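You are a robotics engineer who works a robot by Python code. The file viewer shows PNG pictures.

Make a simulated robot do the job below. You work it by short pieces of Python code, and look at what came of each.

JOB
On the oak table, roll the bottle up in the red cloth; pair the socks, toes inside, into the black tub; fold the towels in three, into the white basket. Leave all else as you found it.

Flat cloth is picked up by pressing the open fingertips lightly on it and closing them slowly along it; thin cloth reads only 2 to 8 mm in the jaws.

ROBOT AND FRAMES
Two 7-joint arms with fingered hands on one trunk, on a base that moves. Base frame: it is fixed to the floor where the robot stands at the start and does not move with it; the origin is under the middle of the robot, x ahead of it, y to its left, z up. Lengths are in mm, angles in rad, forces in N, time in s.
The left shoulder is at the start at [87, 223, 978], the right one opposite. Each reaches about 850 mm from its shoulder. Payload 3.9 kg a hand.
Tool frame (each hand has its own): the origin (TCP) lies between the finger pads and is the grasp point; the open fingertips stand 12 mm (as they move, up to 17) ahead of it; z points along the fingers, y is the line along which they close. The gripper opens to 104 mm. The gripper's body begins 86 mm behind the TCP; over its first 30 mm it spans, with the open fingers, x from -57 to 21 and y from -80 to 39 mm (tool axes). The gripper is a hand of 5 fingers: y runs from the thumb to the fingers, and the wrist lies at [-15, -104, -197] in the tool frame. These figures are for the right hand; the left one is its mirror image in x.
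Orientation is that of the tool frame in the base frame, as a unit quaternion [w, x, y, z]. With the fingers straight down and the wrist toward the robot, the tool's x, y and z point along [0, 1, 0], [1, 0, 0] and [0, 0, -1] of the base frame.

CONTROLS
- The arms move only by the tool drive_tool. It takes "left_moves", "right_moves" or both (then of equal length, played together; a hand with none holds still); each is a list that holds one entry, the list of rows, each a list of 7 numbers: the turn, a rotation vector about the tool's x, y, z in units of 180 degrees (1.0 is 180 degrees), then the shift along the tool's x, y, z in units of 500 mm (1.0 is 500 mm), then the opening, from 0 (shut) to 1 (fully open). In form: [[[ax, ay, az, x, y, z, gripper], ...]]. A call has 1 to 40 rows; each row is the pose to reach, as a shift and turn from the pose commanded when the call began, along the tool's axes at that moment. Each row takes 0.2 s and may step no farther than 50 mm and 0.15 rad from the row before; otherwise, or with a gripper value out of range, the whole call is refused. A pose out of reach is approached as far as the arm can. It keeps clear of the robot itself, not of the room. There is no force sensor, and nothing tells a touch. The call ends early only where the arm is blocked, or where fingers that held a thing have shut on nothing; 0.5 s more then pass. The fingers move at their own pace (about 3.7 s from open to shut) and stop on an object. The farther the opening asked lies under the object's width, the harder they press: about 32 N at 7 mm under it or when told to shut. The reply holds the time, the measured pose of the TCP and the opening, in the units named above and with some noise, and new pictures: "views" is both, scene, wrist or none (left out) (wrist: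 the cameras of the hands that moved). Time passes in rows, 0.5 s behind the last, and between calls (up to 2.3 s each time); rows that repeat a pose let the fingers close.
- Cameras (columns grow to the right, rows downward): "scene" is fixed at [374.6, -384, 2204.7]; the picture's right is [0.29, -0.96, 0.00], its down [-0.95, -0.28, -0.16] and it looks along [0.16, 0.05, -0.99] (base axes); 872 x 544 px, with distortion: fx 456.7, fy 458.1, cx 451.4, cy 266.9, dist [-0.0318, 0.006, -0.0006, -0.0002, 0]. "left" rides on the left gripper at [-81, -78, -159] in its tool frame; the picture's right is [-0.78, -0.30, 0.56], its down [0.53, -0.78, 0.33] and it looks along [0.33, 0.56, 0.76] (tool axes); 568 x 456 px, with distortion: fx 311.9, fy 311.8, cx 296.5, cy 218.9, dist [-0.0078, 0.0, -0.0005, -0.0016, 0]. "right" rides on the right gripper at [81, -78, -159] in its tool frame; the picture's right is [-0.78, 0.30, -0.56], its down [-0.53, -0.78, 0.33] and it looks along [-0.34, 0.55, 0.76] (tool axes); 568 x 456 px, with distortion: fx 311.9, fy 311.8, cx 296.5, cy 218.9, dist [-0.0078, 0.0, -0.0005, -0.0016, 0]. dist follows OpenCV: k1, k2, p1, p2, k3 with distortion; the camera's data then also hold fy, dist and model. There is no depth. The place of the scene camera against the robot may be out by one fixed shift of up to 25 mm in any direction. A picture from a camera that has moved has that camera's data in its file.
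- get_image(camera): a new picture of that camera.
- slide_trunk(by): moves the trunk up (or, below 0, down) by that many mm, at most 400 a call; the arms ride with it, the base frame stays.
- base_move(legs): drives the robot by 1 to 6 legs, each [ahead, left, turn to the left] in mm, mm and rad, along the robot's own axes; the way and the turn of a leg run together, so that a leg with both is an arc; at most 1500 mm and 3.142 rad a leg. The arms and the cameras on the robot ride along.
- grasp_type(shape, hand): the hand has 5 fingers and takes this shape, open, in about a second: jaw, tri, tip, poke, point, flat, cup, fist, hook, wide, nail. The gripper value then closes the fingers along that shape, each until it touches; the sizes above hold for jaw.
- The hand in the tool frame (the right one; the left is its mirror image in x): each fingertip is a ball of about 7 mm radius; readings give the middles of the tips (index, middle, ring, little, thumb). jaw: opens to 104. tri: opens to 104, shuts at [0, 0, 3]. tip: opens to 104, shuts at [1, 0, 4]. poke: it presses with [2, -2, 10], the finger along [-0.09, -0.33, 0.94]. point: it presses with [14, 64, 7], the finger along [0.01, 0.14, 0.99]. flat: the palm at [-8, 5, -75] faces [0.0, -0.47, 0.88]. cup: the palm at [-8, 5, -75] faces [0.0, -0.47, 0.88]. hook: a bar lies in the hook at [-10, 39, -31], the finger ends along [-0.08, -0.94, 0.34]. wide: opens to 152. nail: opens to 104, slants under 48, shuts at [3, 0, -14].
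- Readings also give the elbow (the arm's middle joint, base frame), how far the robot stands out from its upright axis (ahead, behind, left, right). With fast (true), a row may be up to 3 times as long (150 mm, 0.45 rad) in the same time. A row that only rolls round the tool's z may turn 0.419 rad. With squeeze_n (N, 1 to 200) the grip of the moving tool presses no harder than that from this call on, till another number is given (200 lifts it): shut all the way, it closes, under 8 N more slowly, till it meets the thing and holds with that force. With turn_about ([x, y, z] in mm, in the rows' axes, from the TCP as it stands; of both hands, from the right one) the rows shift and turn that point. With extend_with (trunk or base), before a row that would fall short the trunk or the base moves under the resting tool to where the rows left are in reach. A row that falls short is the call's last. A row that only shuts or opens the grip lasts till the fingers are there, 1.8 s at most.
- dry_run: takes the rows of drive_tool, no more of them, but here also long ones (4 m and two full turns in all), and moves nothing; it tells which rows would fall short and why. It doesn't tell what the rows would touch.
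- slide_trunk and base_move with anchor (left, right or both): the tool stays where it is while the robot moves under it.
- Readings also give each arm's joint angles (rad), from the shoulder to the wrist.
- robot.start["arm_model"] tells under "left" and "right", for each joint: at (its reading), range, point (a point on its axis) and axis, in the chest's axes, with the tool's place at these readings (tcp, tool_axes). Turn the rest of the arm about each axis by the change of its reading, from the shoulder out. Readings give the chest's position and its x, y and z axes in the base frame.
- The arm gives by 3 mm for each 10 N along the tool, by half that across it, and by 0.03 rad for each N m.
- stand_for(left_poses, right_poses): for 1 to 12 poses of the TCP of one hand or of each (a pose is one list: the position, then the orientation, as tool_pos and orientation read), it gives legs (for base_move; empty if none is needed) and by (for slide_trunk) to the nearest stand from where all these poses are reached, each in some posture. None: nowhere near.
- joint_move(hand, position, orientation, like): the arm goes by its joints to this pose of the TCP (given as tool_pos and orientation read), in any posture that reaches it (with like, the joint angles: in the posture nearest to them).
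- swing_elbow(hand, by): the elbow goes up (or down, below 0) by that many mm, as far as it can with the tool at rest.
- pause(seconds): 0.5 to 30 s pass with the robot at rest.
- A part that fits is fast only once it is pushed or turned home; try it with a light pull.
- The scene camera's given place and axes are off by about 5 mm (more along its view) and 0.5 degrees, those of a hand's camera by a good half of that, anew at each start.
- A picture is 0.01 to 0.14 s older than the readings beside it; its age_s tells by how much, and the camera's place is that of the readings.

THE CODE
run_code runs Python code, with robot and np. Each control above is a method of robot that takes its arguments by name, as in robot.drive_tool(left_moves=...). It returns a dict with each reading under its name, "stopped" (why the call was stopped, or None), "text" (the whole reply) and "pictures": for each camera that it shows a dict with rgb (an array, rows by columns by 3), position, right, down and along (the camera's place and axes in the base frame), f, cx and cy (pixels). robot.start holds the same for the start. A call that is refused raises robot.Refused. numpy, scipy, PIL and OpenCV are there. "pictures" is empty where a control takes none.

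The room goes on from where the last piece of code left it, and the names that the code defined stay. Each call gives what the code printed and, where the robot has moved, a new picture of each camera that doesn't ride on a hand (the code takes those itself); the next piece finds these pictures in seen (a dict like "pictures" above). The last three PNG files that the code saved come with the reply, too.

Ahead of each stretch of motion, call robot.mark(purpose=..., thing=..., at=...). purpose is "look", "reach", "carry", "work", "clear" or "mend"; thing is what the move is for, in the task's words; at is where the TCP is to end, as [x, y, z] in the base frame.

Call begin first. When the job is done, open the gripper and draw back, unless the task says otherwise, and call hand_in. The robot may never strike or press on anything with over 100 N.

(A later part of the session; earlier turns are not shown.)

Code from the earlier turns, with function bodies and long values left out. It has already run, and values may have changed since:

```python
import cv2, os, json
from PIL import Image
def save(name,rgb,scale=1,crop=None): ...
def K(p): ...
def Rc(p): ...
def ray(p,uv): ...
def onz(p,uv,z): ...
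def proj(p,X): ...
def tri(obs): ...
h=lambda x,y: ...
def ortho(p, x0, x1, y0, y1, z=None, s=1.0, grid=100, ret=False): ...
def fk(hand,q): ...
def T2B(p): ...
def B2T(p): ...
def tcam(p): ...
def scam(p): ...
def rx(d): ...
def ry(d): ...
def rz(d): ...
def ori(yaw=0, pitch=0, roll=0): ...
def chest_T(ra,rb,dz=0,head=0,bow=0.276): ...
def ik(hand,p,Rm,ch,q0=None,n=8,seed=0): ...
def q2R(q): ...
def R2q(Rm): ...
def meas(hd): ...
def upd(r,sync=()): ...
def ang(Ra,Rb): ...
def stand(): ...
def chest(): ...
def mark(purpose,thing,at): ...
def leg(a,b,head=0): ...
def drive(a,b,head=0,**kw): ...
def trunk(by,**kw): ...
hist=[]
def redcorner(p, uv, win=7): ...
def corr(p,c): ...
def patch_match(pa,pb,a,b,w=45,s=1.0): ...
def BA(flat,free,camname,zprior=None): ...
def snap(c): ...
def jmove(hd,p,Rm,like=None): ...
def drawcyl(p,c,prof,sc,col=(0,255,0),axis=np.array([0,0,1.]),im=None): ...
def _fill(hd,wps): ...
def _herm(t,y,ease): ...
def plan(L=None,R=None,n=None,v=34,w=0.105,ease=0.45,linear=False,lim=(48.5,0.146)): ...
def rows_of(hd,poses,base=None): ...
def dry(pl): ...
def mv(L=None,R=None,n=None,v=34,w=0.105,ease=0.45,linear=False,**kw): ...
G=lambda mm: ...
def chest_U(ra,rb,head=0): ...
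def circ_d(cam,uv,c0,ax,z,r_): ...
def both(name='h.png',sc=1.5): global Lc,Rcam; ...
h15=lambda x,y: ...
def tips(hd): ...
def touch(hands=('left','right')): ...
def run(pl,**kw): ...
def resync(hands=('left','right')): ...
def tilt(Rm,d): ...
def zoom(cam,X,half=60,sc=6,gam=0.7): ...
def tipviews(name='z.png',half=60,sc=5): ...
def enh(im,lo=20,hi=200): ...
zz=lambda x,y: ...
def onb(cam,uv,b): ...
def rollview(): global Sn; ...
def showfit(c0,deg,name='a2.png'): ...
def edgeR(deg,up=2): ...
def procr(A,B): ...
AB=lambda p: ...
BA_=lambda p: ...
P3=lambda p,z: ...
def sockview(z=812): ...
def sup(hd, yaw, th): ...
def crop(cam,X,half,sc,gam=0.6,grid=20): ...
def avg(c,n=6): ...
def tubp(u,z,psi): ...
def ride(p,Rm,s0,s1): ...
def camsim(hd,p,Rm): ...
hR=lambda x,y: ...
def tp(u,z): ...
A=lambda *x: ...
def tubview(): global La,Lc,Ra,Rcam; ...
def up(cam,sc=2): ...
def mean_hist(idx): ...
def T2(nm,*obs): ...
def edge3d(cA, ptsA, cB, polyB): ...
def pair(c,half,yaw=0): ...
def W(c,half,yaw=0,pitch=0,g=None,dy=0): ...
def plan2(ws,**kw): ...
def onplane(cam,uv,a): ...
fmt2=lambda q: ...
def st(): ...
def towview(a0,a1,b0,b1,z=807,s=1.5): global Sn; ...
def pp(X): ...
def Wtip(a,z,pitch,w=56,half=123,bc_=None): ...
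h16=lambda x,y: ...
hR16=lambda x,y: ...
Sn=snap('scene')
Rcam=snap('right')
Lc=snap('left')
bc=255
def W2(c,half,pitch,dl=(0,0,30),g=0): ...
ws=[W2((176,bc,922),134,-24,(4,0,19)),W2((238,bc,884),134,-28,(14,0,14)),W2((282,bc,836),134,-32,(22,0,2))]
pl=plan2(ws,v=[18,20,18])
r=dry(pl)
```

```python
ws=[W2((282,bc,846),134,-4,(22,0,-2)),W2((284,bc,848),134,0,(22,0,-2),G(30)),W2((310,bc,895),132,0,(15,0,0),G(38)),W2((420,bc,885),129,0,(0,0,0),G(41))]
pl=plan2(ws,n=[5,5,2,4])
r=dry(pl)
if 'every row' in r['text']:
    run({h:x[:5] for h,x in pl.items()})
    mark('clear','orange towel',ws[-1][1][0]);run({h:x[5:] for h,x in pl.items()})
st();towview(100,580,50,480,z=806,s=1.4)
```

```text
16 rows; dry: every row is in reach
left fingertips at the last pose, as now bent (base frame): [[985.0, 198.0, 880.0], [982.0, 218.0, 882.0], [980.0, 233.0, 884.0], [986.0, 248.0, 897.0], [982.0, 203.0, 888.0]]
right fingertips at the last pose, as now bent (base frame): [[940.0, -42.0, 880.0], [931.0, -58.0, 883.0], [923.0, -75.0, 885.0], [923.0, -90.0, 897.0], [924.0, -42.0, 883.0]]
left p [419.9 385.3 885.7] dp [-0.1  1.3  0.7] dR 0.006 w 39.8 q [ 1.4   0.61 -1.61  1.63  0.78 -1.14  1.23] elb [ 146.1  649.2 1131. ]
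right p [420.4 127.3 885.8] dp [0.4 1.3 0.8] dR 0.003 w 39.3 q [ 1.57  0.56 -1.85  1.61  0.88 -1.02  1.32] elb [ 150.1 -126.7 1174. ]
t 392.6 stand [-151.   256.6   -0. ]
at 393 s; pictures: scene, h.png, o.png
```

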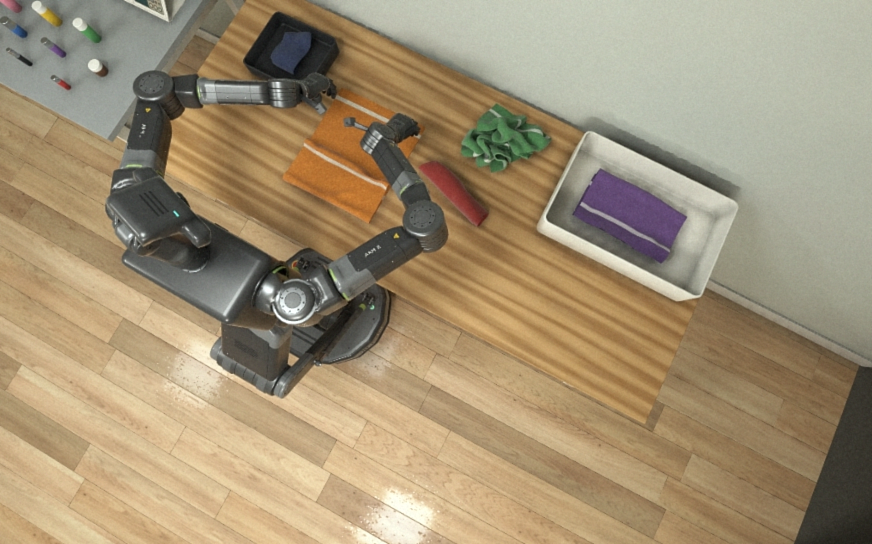

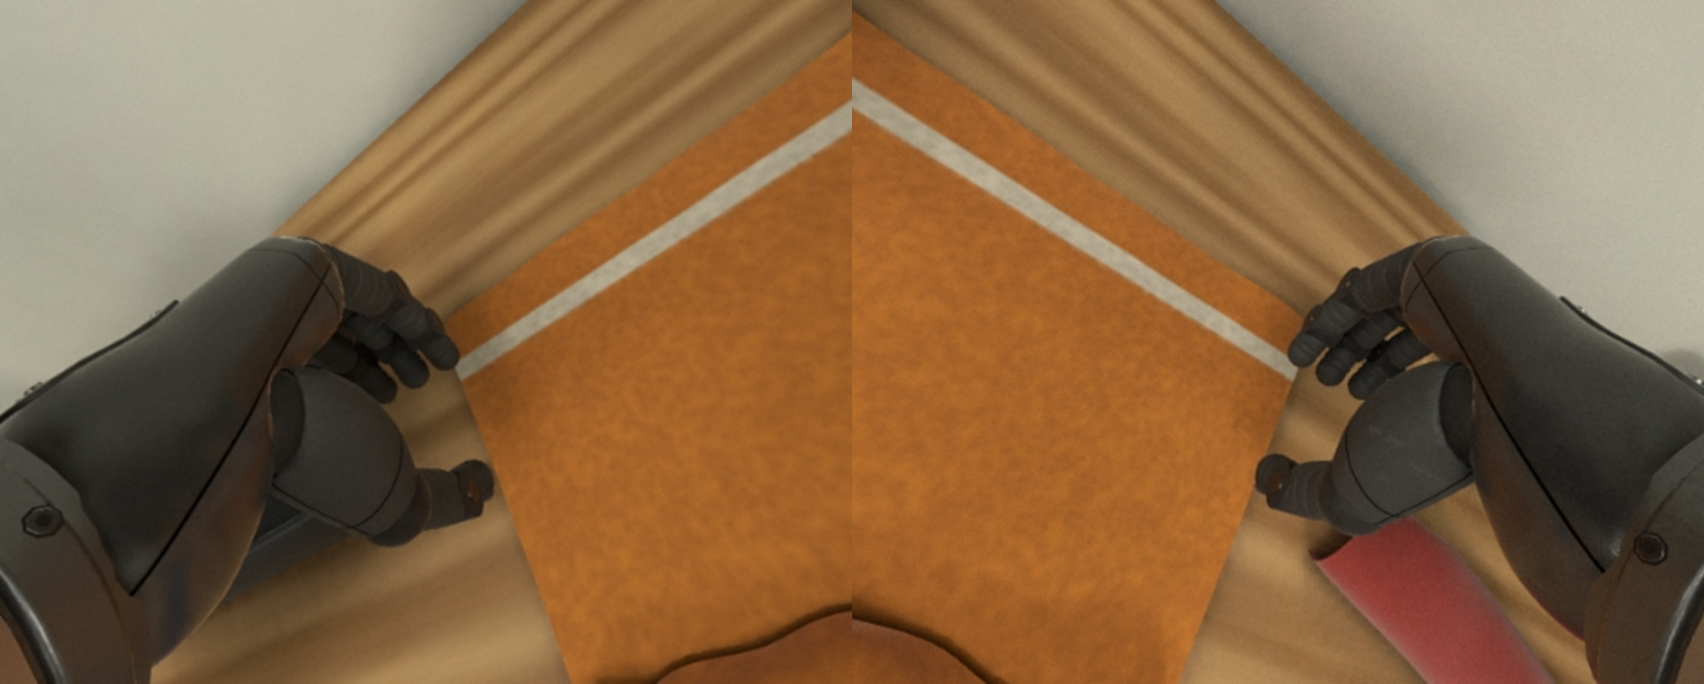

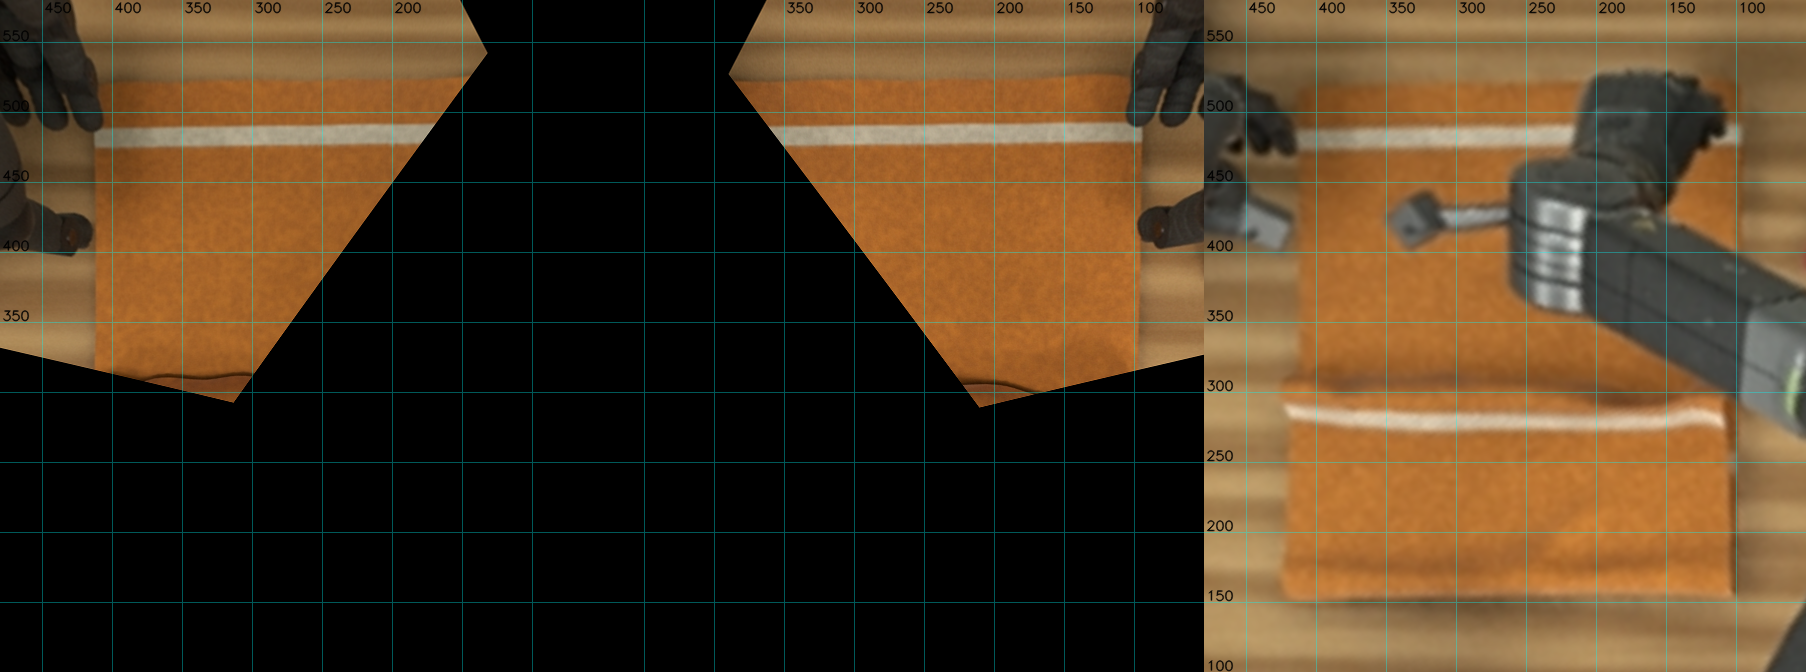

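```python
import inspect
st()
```

```text
left p [419.9 385.3 885.7] dp [-0.1  1.3  0.7] dR 0.006 w 39.8 q [ 1.4   0.61 -1.61  1.63  0.78 -1.14  1.23] elb [ 146.1  649.2 1131. ]
right p [420.4 127.3 885.8] dp [0.4 1.3 0.8] dR 0.003 w 39.3 q [ 1.57  0.56 -1.85  1.61  0.88 -1.02  1.32] elb [ 150.1 -126.7 1174. ]
t 392.6 stand [-151.   256.6   -0. ]
at 393 s; pictures: none, as the robot has not moved
```

```python
towview(100,650,30,480,z=807,s=1.2)
Image.fromarray(up(Sn,1.6)).save('s.png')
```

```text
at 393 s; pictures: h.png, o.png, s.png
```

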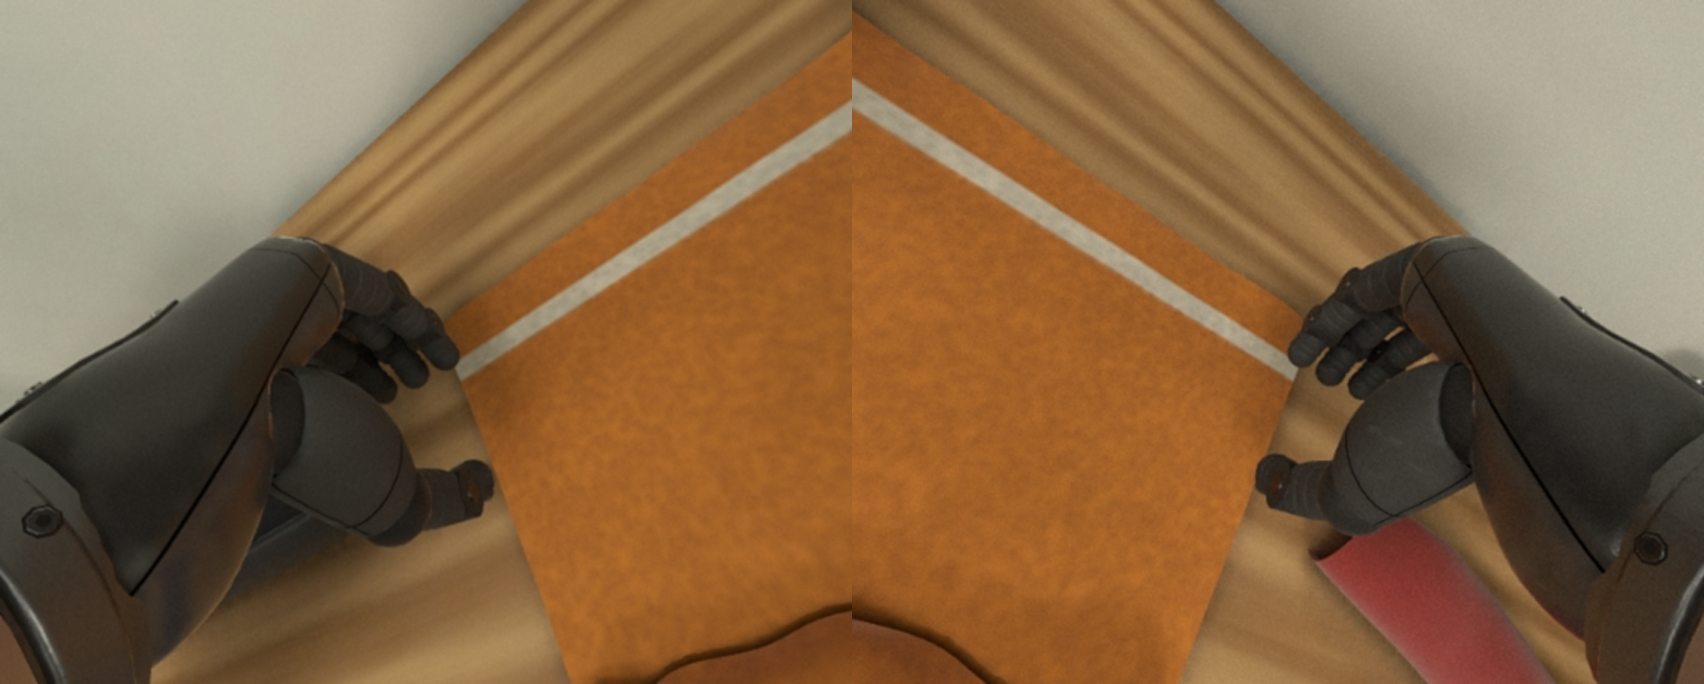

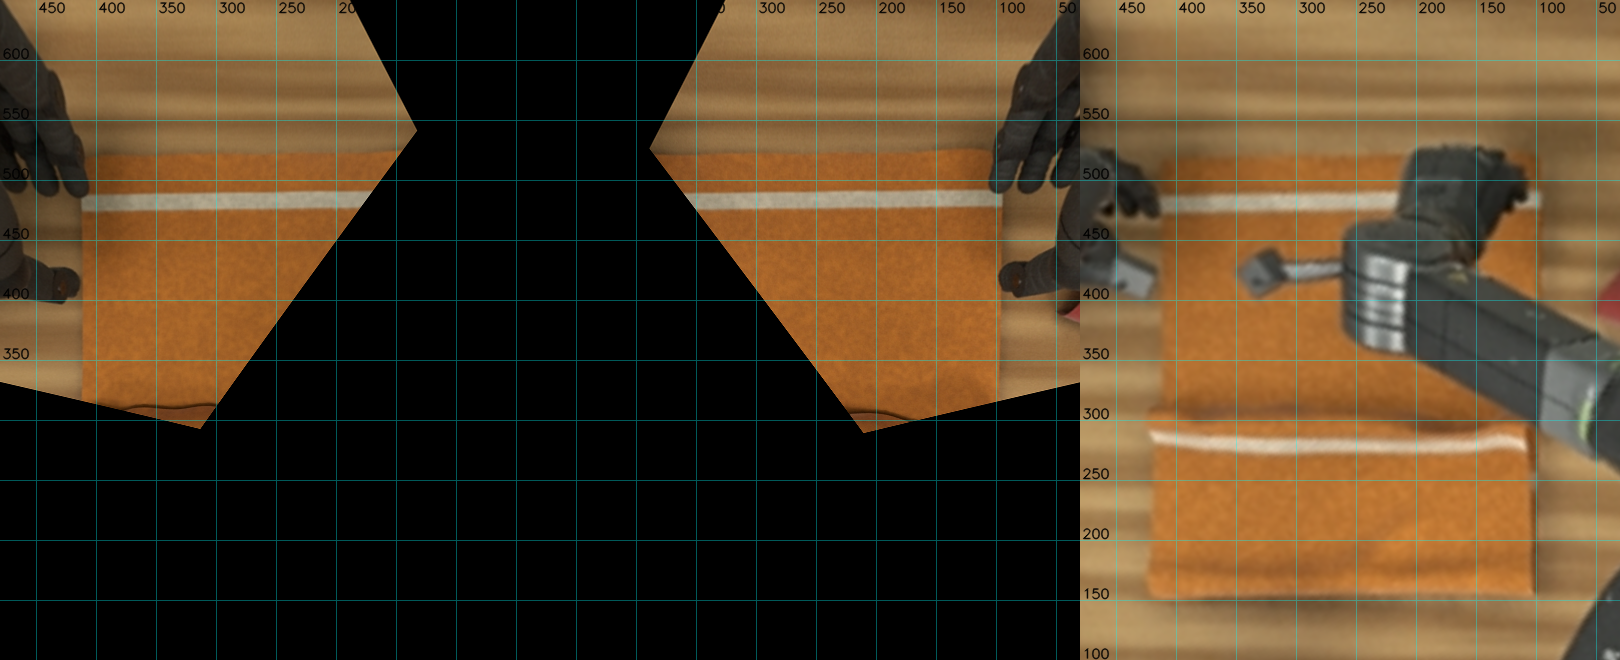

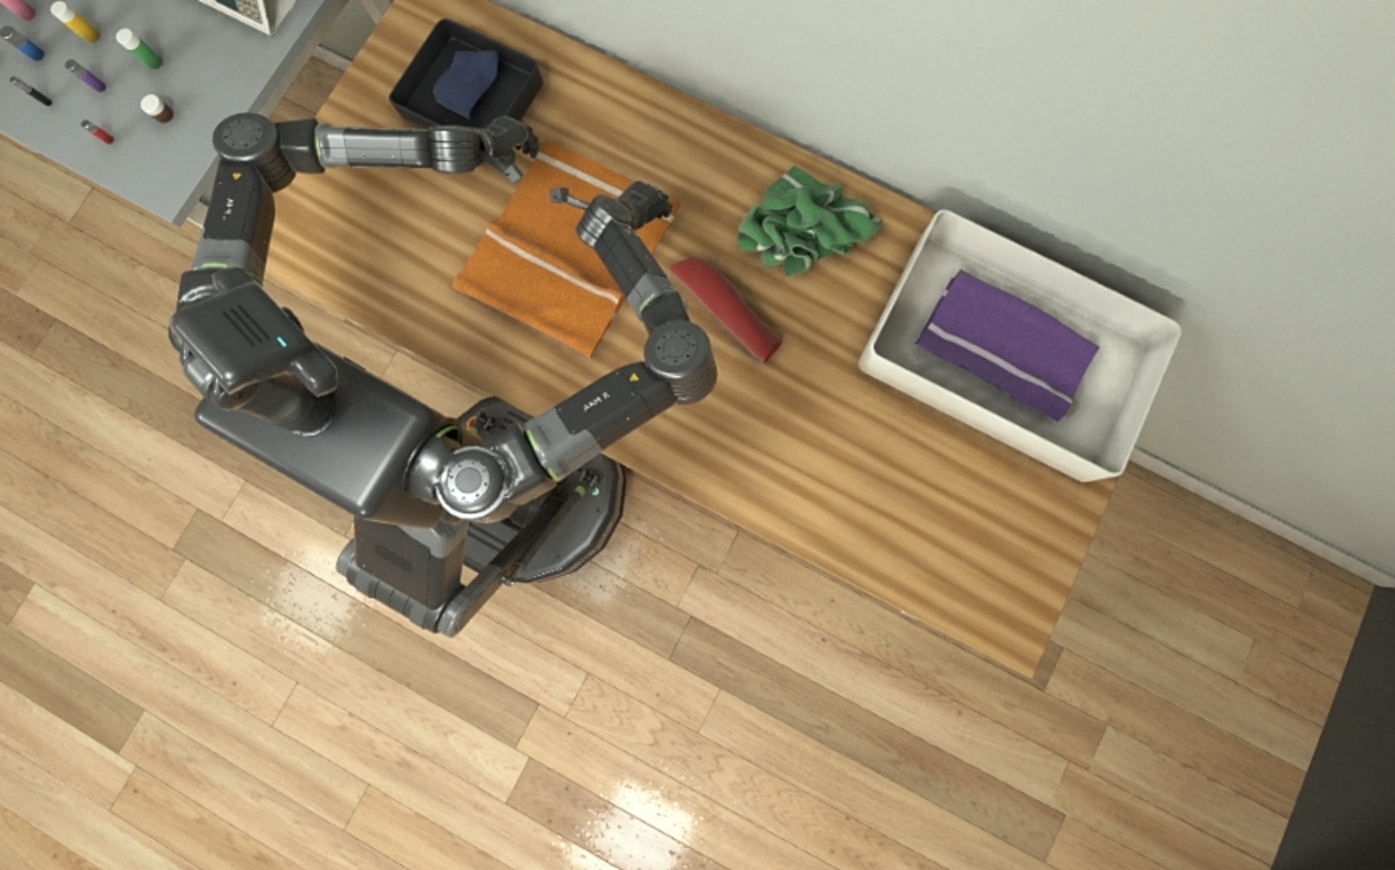

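```python
Sn=avg('scene')
a1,f1=crop(Sn,A(270,255,815),70,10,gam=0.9)
Image.fromarray(a1).save('c.png')
Image.fromarray(np.hstack([cv2.resize(Lc['rgb'][340:,380:],None,fx=4,fy=4,interpolation=cv2.INTER_CUBIC),cv2.resize(Rcam['rgb'][340:,:188],None,fx=4,fy=4,interpolation=cv2.INTER_CUBIC)])).save('d.png')
print(len(hist)); 
for h in hist[-8:]: print(str(h)[:300])
```

```text
246
(388.2, 'scene', {'position': array([ -54.5, -303.1, 2198.7]), 'right': array([ 0.5, -0.9,  0. ]), 'down': array([-0.9, -0.5, -0.2]), 'along': array([ 0.1,  0.1, -1. ]), 'f': 456.7, 'cx': 451.4, 'cy': 266.9, 'fy': 458.1, 'dist': array([-0.,  0., -0., -0.,  0.]), 'model': 'radial', 'age_s': 0.143, 'r
(392.6, 'left', {'position': array([ 340.4,  305.6, 1045.1]), 'right': array([-0.3, -0.8, -0.6]), 'down': array([-0.8,  0.5, -0.3]), 'along': array([ 0.6,  0.3, -0.8]), 'f': 311.9, 'cx': 296.5, 'cy': 218.9, 'fy': 311.8, 'dist': array([-0.,  0., -0., -0.,  0.]), 'model': 'radial', 'age_s': 0.132, 'rg
(392.6, 'right', {'position': array([ 340.1,  209.8, 1047.2]), 'right': array([ 0.3, -0.8,  0.6]), 'down': array([-0.8, -0.5, -0.3]), 'along': array([ 0.6, -0.3, -0.8]), 'f': 311.9, 'cx': 296.5, 'cy': 218.9, 'fy': 311.8, 'dist': array([-0.,  0., -0., -0.,  0.]), 'model': 'radial', 'age_s': 0.136, 'r
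(392.6, 'scene', {'position': array([ -54.5, -303.1, 2198.7]), 'right': array([ 0.5, -0.9,  0. ]), 'down': array([-0.9, -0.5, -0.2]), 'along': array([ 0.1,  0.1, -1. ]), 'f': 456.7, 'cx': 451.4, 'cy': 266.9, 'fy': 458.1, 'dist': array([-0.,  0., -0., -0.,  0.]), 'model': 'radial', 'age_s': 0.113, 'r
(392.6, 'left', {'position': array([ 340.4,  305.6, 1045.1]), 'right': array([-0.3, -0.8, -0.6]), 'down': array([-0.8,  0.5, -0.3]), 'along': array([ 0.6,  0.3, -0.8]), 'f': 311.9, 'cx': 296.5, 'cy': 218.9, 'fy': 311.8, 'dist': array([-0.,  0., -0., -0.,  0.]), 'model': 'radial', 'age_s': 0.132, 'rg
(392.6, 'right', {'position': array([ 340.1,  209.8, 1047.2]), 'right': array([ 0.3, -0.8,  0.6]), 'down': array([-0.8, -0.5, -0.3]), 'along': array([ 0.6, -0.3, -0.8]), 'f': 311.9, 'cx': 296.5, 'cy': 218.9, 'fy': 311.8, 'dist': array([-0.,  0., -0., -0.,  0.]), 'model': 'radial', 'age_s': 0.136, 'r
(392.6, 'scene', {'position': array([ -54.5, -303.1, 2198.7]), 'right': array([ 0.5, -0.9,  0. ]), 'down': array([-0.9, -0.5, -0.2]), 'along': array([ 0.1,  0.1, -1. ]), 'f': 456.7, 'cx': 451.4, 'cy': 266.9, 'fy': 458.1, 'dist': array([-0.,  0., -0., -0.,  0.]), 'model': 'radial', 'age_s': 0.113, 'r
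(392.6, 'scene', {'position': array([ -54.5, -303.1, 2198.7]), 'right': array([ 0.5, -0.9,  0. ]), 'down': array([-0.9, -0.5, -0.2]), 'along': array([ 0.1,  0.1, -1. ]), 'f': 456.7, 'cx': 451.4, 'cy': 266.9, 'fy': 458.1, 'dist': array([-0.,  0., -0., -0.,  0.]), 'model': 'radial', 'age_s': 0.113, 'r
at 393 s; pictures: c.png, d.png
```

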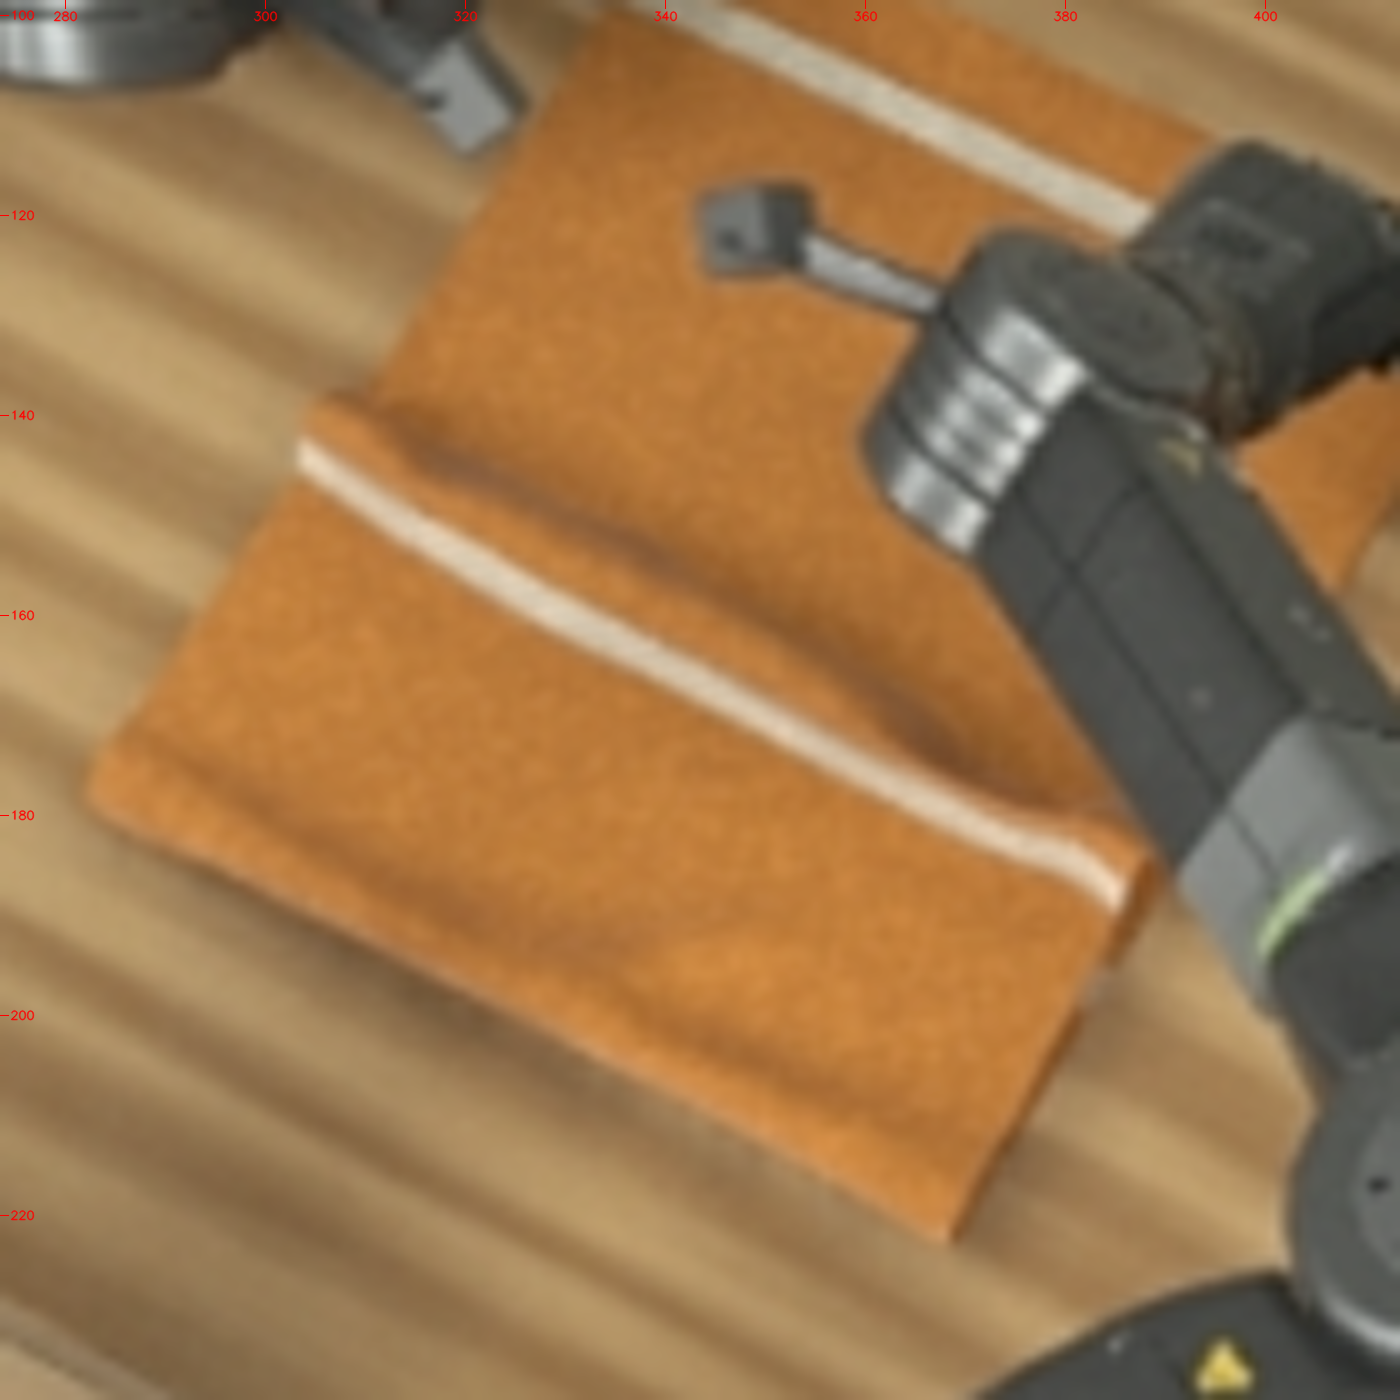

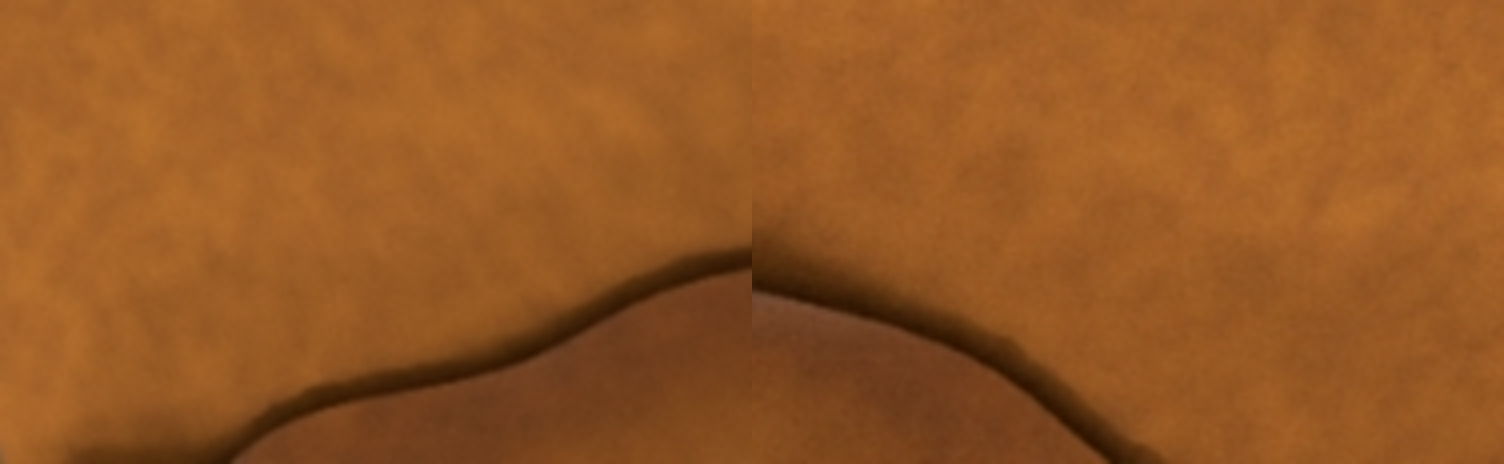

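```python
hs=[h for h in hist if h[1] in('left','right')]
print([(h[0],h[1]) for h in hs[-14:]])
ts=sorted(set(h[0] for h in hs))[-4:-1]
rows=[]
for t in ts:
    l=[h[2] for h in hs if h[0]==t and h[1]=='left'];r_=[h[2] for h in hs if h[0]==t and h[1]=='right']
    if l and r_: rows.append(np.hstack([up(l[-1],1.4),up(r_[-1],1.4)]))
Image.fromarray(np.vstack(rows[-2:])).save('d.png');print(ts)
```

```text
[(368.5, 'right'), (368.5, 'left'), (373.4, 'left'), (373.4, 'right'), (380.6, 'left'), (380.6, 'right'), (384.7, 'left'), (384.7, 'right'), (388.2, 'left'), (388.2, 'right'), (392.6, 'left'), (392.6, 'right'), (392.6, 'left'), (392.6, 'right')]
[380.6, 384.7, 388.2]
at 393 s; pictures: d.png
```

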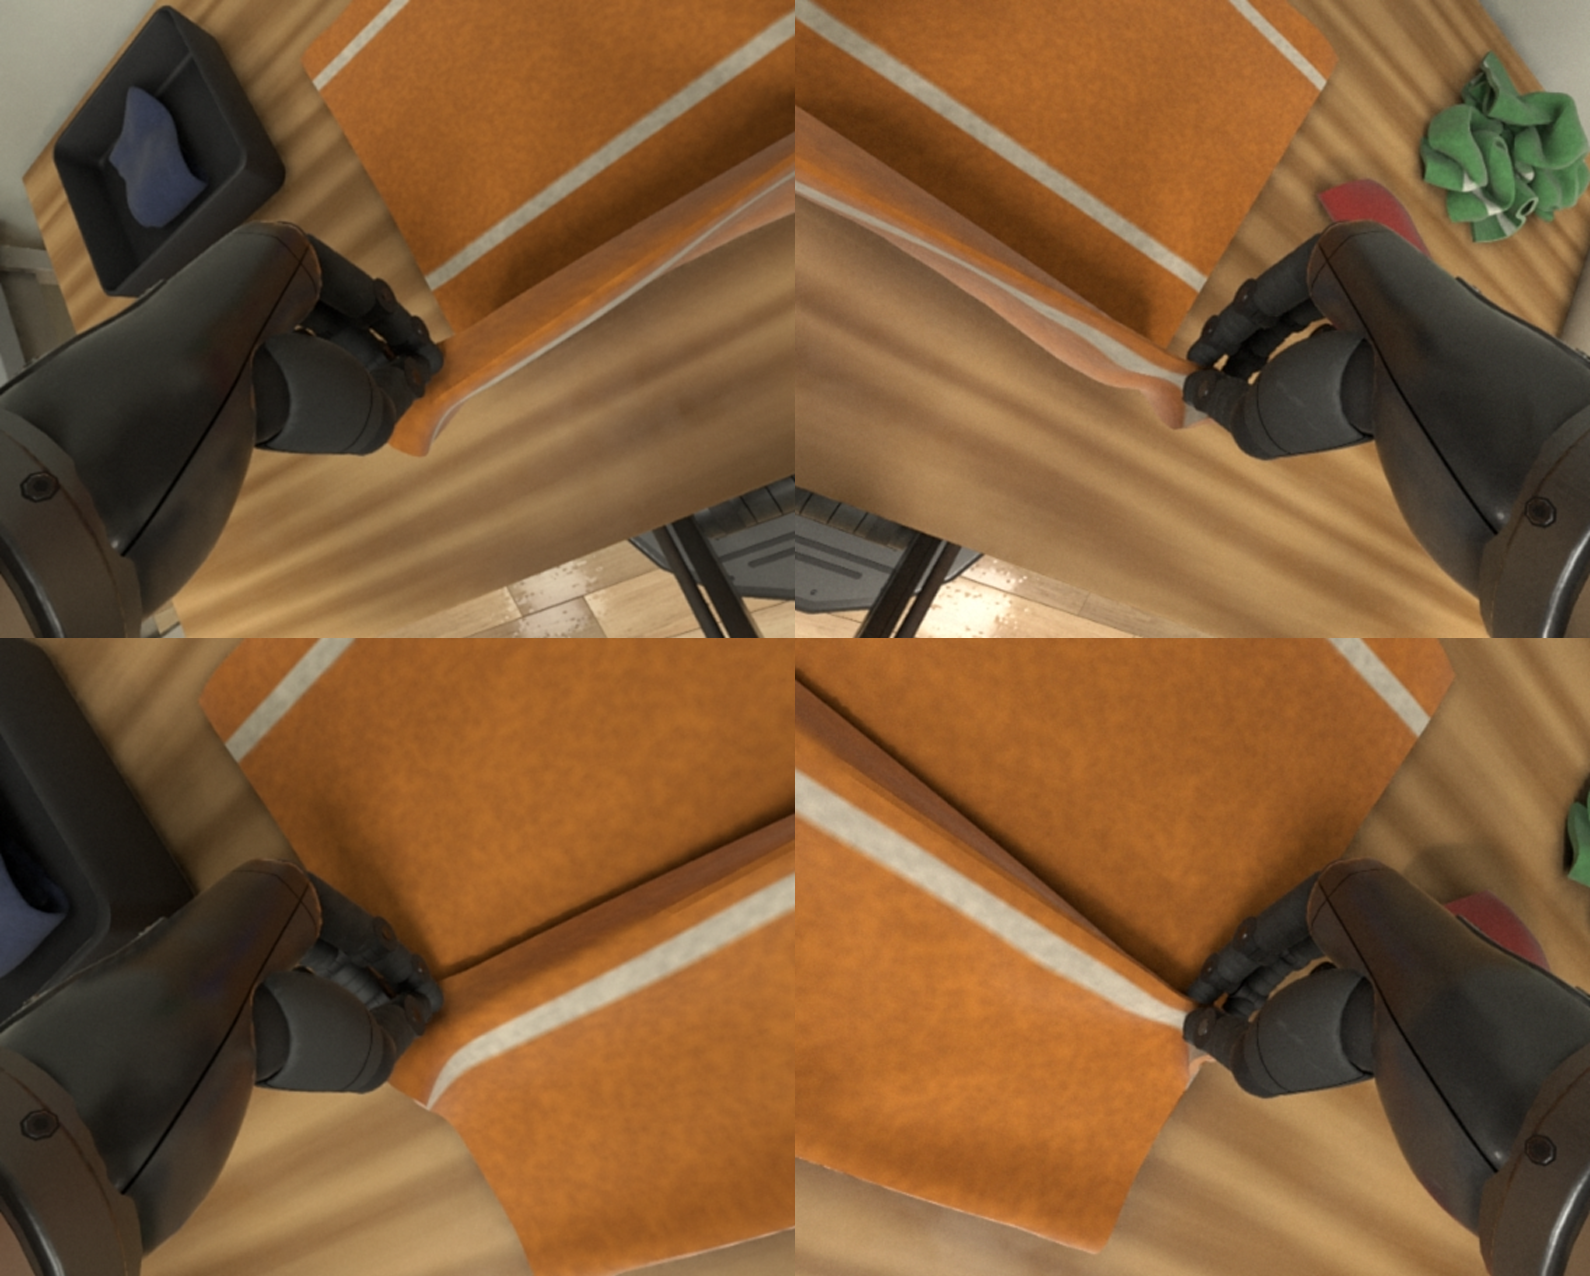

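```python
def TH(hd,a,b,z,yaw=55,pitch=38,w=60):
    Rm=ori(yaw if hd=='right' else -yaw,pitch)
    return (A(a,b,z)-Rm@A(0,-(w/2+8),2.5),Rm,G(w))
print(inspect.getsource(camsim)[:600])
pl=plan(L=[TH('left',258,452,838)],R=[TH('right',255,60,838)],v=30,w=0.11)
dry(pl)
for hd in pl:
    print(hd,[np.round(x[0]) for x in pl[hd][::3]],pl[hd][-1][0])
pl2=plan(L=[TH('left',258,452,838),TH('left',266,432,814),TH('left',282,394,815),TH('left',335,392,822)],R=[TH('right',255,60,838),TH('right',262,78,814),TH('right',278,118,815),TH('right',335,120,822)],v=30,w=0.11)
dry(pl2)
```

```text
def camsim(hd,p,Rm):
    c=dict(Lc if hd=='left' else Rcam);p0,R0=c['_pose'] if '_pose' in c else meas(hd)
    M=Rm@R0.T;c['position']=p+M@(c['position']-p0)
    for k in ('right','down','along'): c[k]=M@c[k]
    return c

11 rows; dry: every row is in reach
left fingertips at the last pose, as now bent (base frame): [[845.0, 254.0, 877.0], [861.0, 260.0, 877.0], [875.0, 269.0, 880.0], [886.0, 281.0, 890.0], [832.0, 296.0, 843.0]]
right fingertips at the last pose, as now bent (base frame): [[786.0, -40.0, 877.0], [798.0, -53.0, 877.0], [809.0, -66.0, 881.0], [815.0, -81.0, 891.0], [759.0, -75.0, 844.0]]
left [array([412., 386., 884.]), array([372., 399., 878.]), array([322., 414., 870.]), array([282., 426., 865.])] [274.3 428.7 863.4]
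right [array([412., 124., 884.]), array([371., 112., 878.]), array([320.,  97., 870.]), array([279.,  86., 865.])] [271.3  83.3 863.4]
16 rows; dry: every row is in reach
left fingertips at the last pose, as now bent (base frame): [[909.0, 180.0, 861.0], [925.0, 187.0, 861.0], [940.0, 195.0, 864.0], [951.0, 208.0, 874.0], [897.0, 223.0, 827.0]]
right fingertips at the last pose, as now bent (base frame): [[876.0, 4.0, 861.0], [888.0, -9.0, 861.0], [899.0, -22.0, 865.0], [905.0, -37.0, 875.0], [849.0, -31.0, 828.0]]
at 393 s; pictures: scene
```

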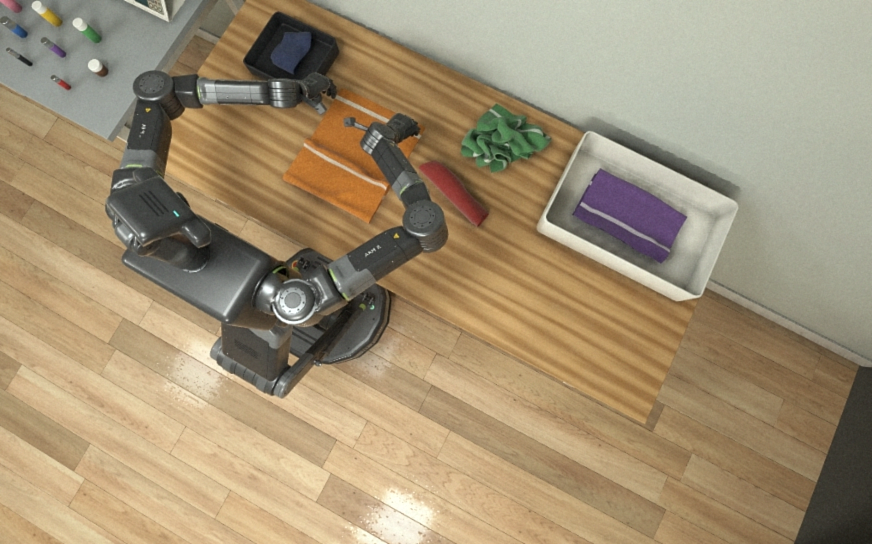

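```python
mark('reach','orange towel hem',pl['right'][-1][0])
run(pl);st();both()
Sn=avg('scene')
```

```text
left p [274.7 430.  863.2] dp [ 0.4  1.2 -0.2] dR 0.002 w 59.8 q [ 0.57  1.19 -1.12  1.9  -0.07  0.24  1.05] elb [ -48.5  778.1 1075. ]
right p [271.8  84.  863.1] dp [ 0.5  0.8 -0.3] dR 0.005 w 59.7 q [ 0.54  1.17 -1.07  1.9  -0.25  0.25  1.22] elb [ -58.6 -260.1 1067. ]
Traceback (most recent call last):
  File "code149", line 2, in <module>
    run(pl);st();both()
            ~~^^
  File "code102", line 5, in st
    print('t',last['time'],'stand',np.round(stand(),3))
                                            ~~~~~^^
  File "code7", line 20, in stand
    x,y,hd=last['robot x, y, heading'];p=B2T([x,y,0]);return p[0],p[1],hd-TH
                                                                       ~~^~~
TypeError: unsupported operand type(s) for -: 'float' and 'function'
at 396 s; pictures: scene
```

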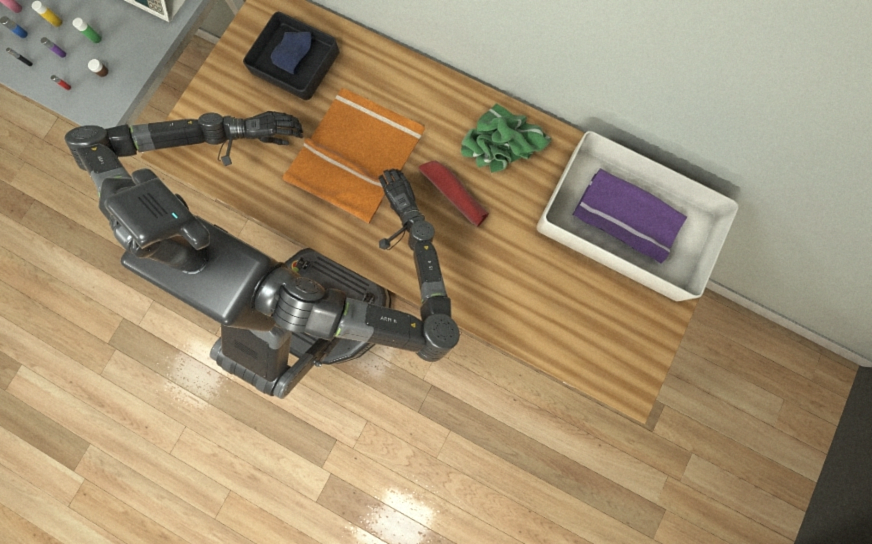

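```python
THp=TH
d=T2B([1,0,0])-T2B([0,0,0]);TH=float(np.arctan2(d[1],d[0]));print(TH,np.degrees(TH))
st();both();Sn=avg('scene')
```

```text
-0.18800000000000008 -10.77160654845948
left p [274.7 430.  863.2] dp [ 0.4  1.2 -0.2] dR 0.002 w 59.8 q [ 0.57  1.19 -1.12  1.9  -0.07  0.24  1.05] elb [ -48.5  778.1 1075. ]
right p [271.8  84.  863.1] dp [ 0.5  0.8 -0.3] dR 0.005 w 59.7 q [ 0.54  1.17 -1.07  1.9  -0.25  0.25  1.22] elb [ -58.6 -260.1 1067. ]
t 396.0 stand [-151.   256.6   -0. ]
at 396 s; pictures: h.png
```

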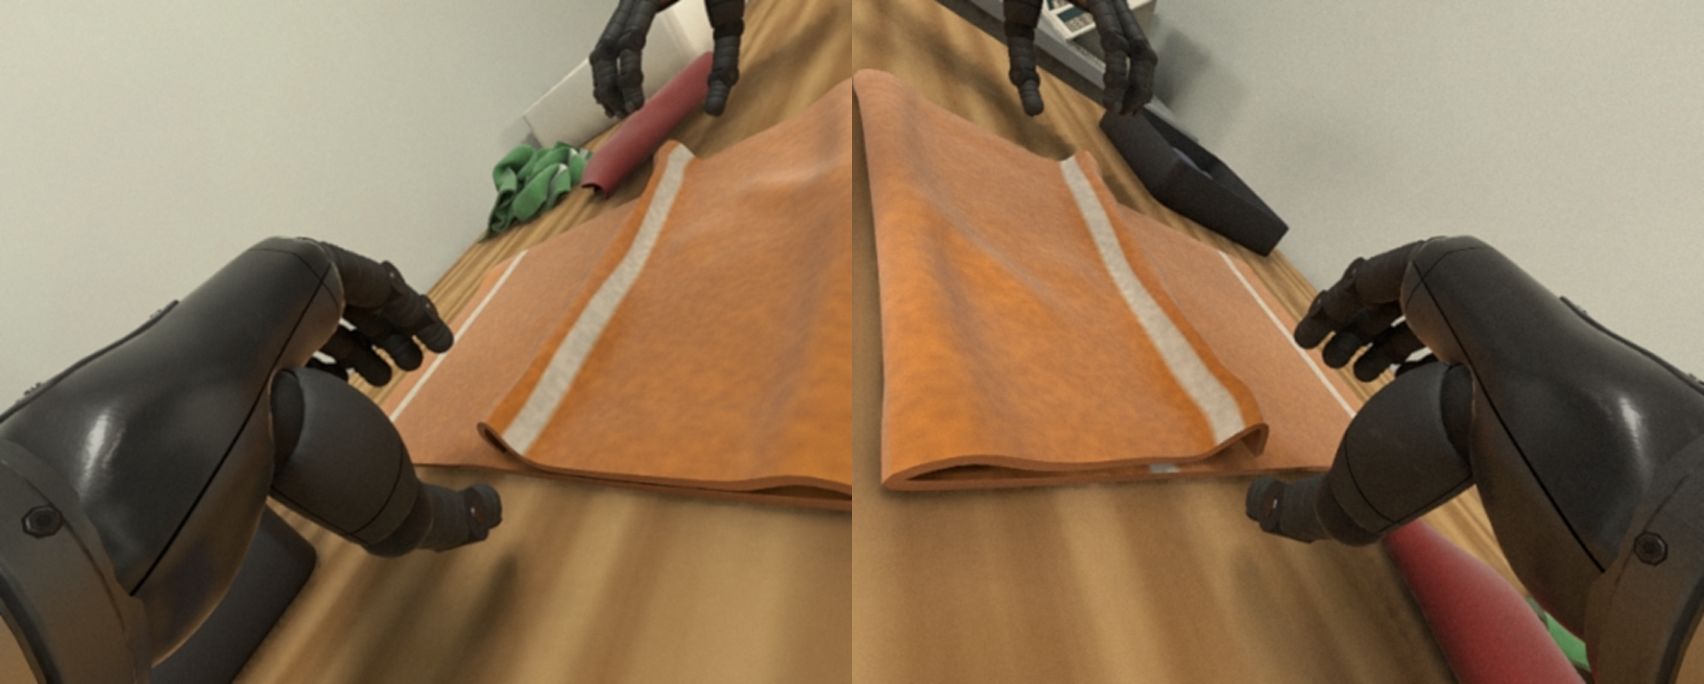

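```python
Lc,Rcam=avg('left'),avg('right')
a1,f1=crop(Lc,A(280,415,818),45,9,gam=0.7,grid=10);a2,f2=crop(Rcam,A(280,100,818),45,9,gam=0.7,grid=10)
Image.fromarray(np.hstack([a1,a2])).save('c.png')
def onb(cam,uv,b):
    o,d=ray(cam,uv);return o+d*(b-o[1])/d[1]
# side elevations
def elev(cam,b,a0,a1,z0,z1,s=6):
    aa=np.arange(a0,a1,1/s);zz=np.arange(z1,z0,-1/s);AA,ZZ=np.meshgrid(aa,zz)
    P=np.stack([AA,np.full_like(AA,b),ZZ],-1).reshape(-1,3);uv=proj(cam,P)
    im=cv2.remap(cam['rgb'],uv[:,0].reshape(AA.shape).astype(np.float32),uv[:,1].reshape(AA.shape).astype(np.float32),cv2.INTER_CUBIC)
    im=(255*(im/255.)**0.7).astype(np.uint8)
    for a in range(int(np.ceil(a0/20)*20),a1,20):
        x=int((a-a0)*s);cv2.line(im,(x,0),(x,im.shape[0]),(0,255,255),1);cv2.putText(im,str(a),(x+2,12),0,0.45,(0,0,0),1,cv2.LINE_AA)
    for z in range(int(np.ceil(z0/10)*10),z1,10):
        y=int((z1-z)*s);cv2.line(im,(0,y),(12,y),(0,255,255),1);cv2.putText(im,str(z),(14,y+4),0,0.45,(0,0,0),1,cv2.LINE_AA)
    return im
Image.fromarray(np.vstack([elev(Lc,413,140,360,785,860),elev(Rcam,99,140,360,785,860)])).save('e.png')
T2('L stripe end',(Lc,h15(513,446)),(Rcam,hR(1068,160)))
T2('R stripe end',(Lc,h15(684,148)),(Rcam,hR(1231,438)))
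```

```text
L stripe end [285.8 410.  822. ] [0.1, 0.1]
R stripe end [276.9 100.6 828.6] [1.7, 1.7]
at 396 s; pictures: c.png, e.png
```

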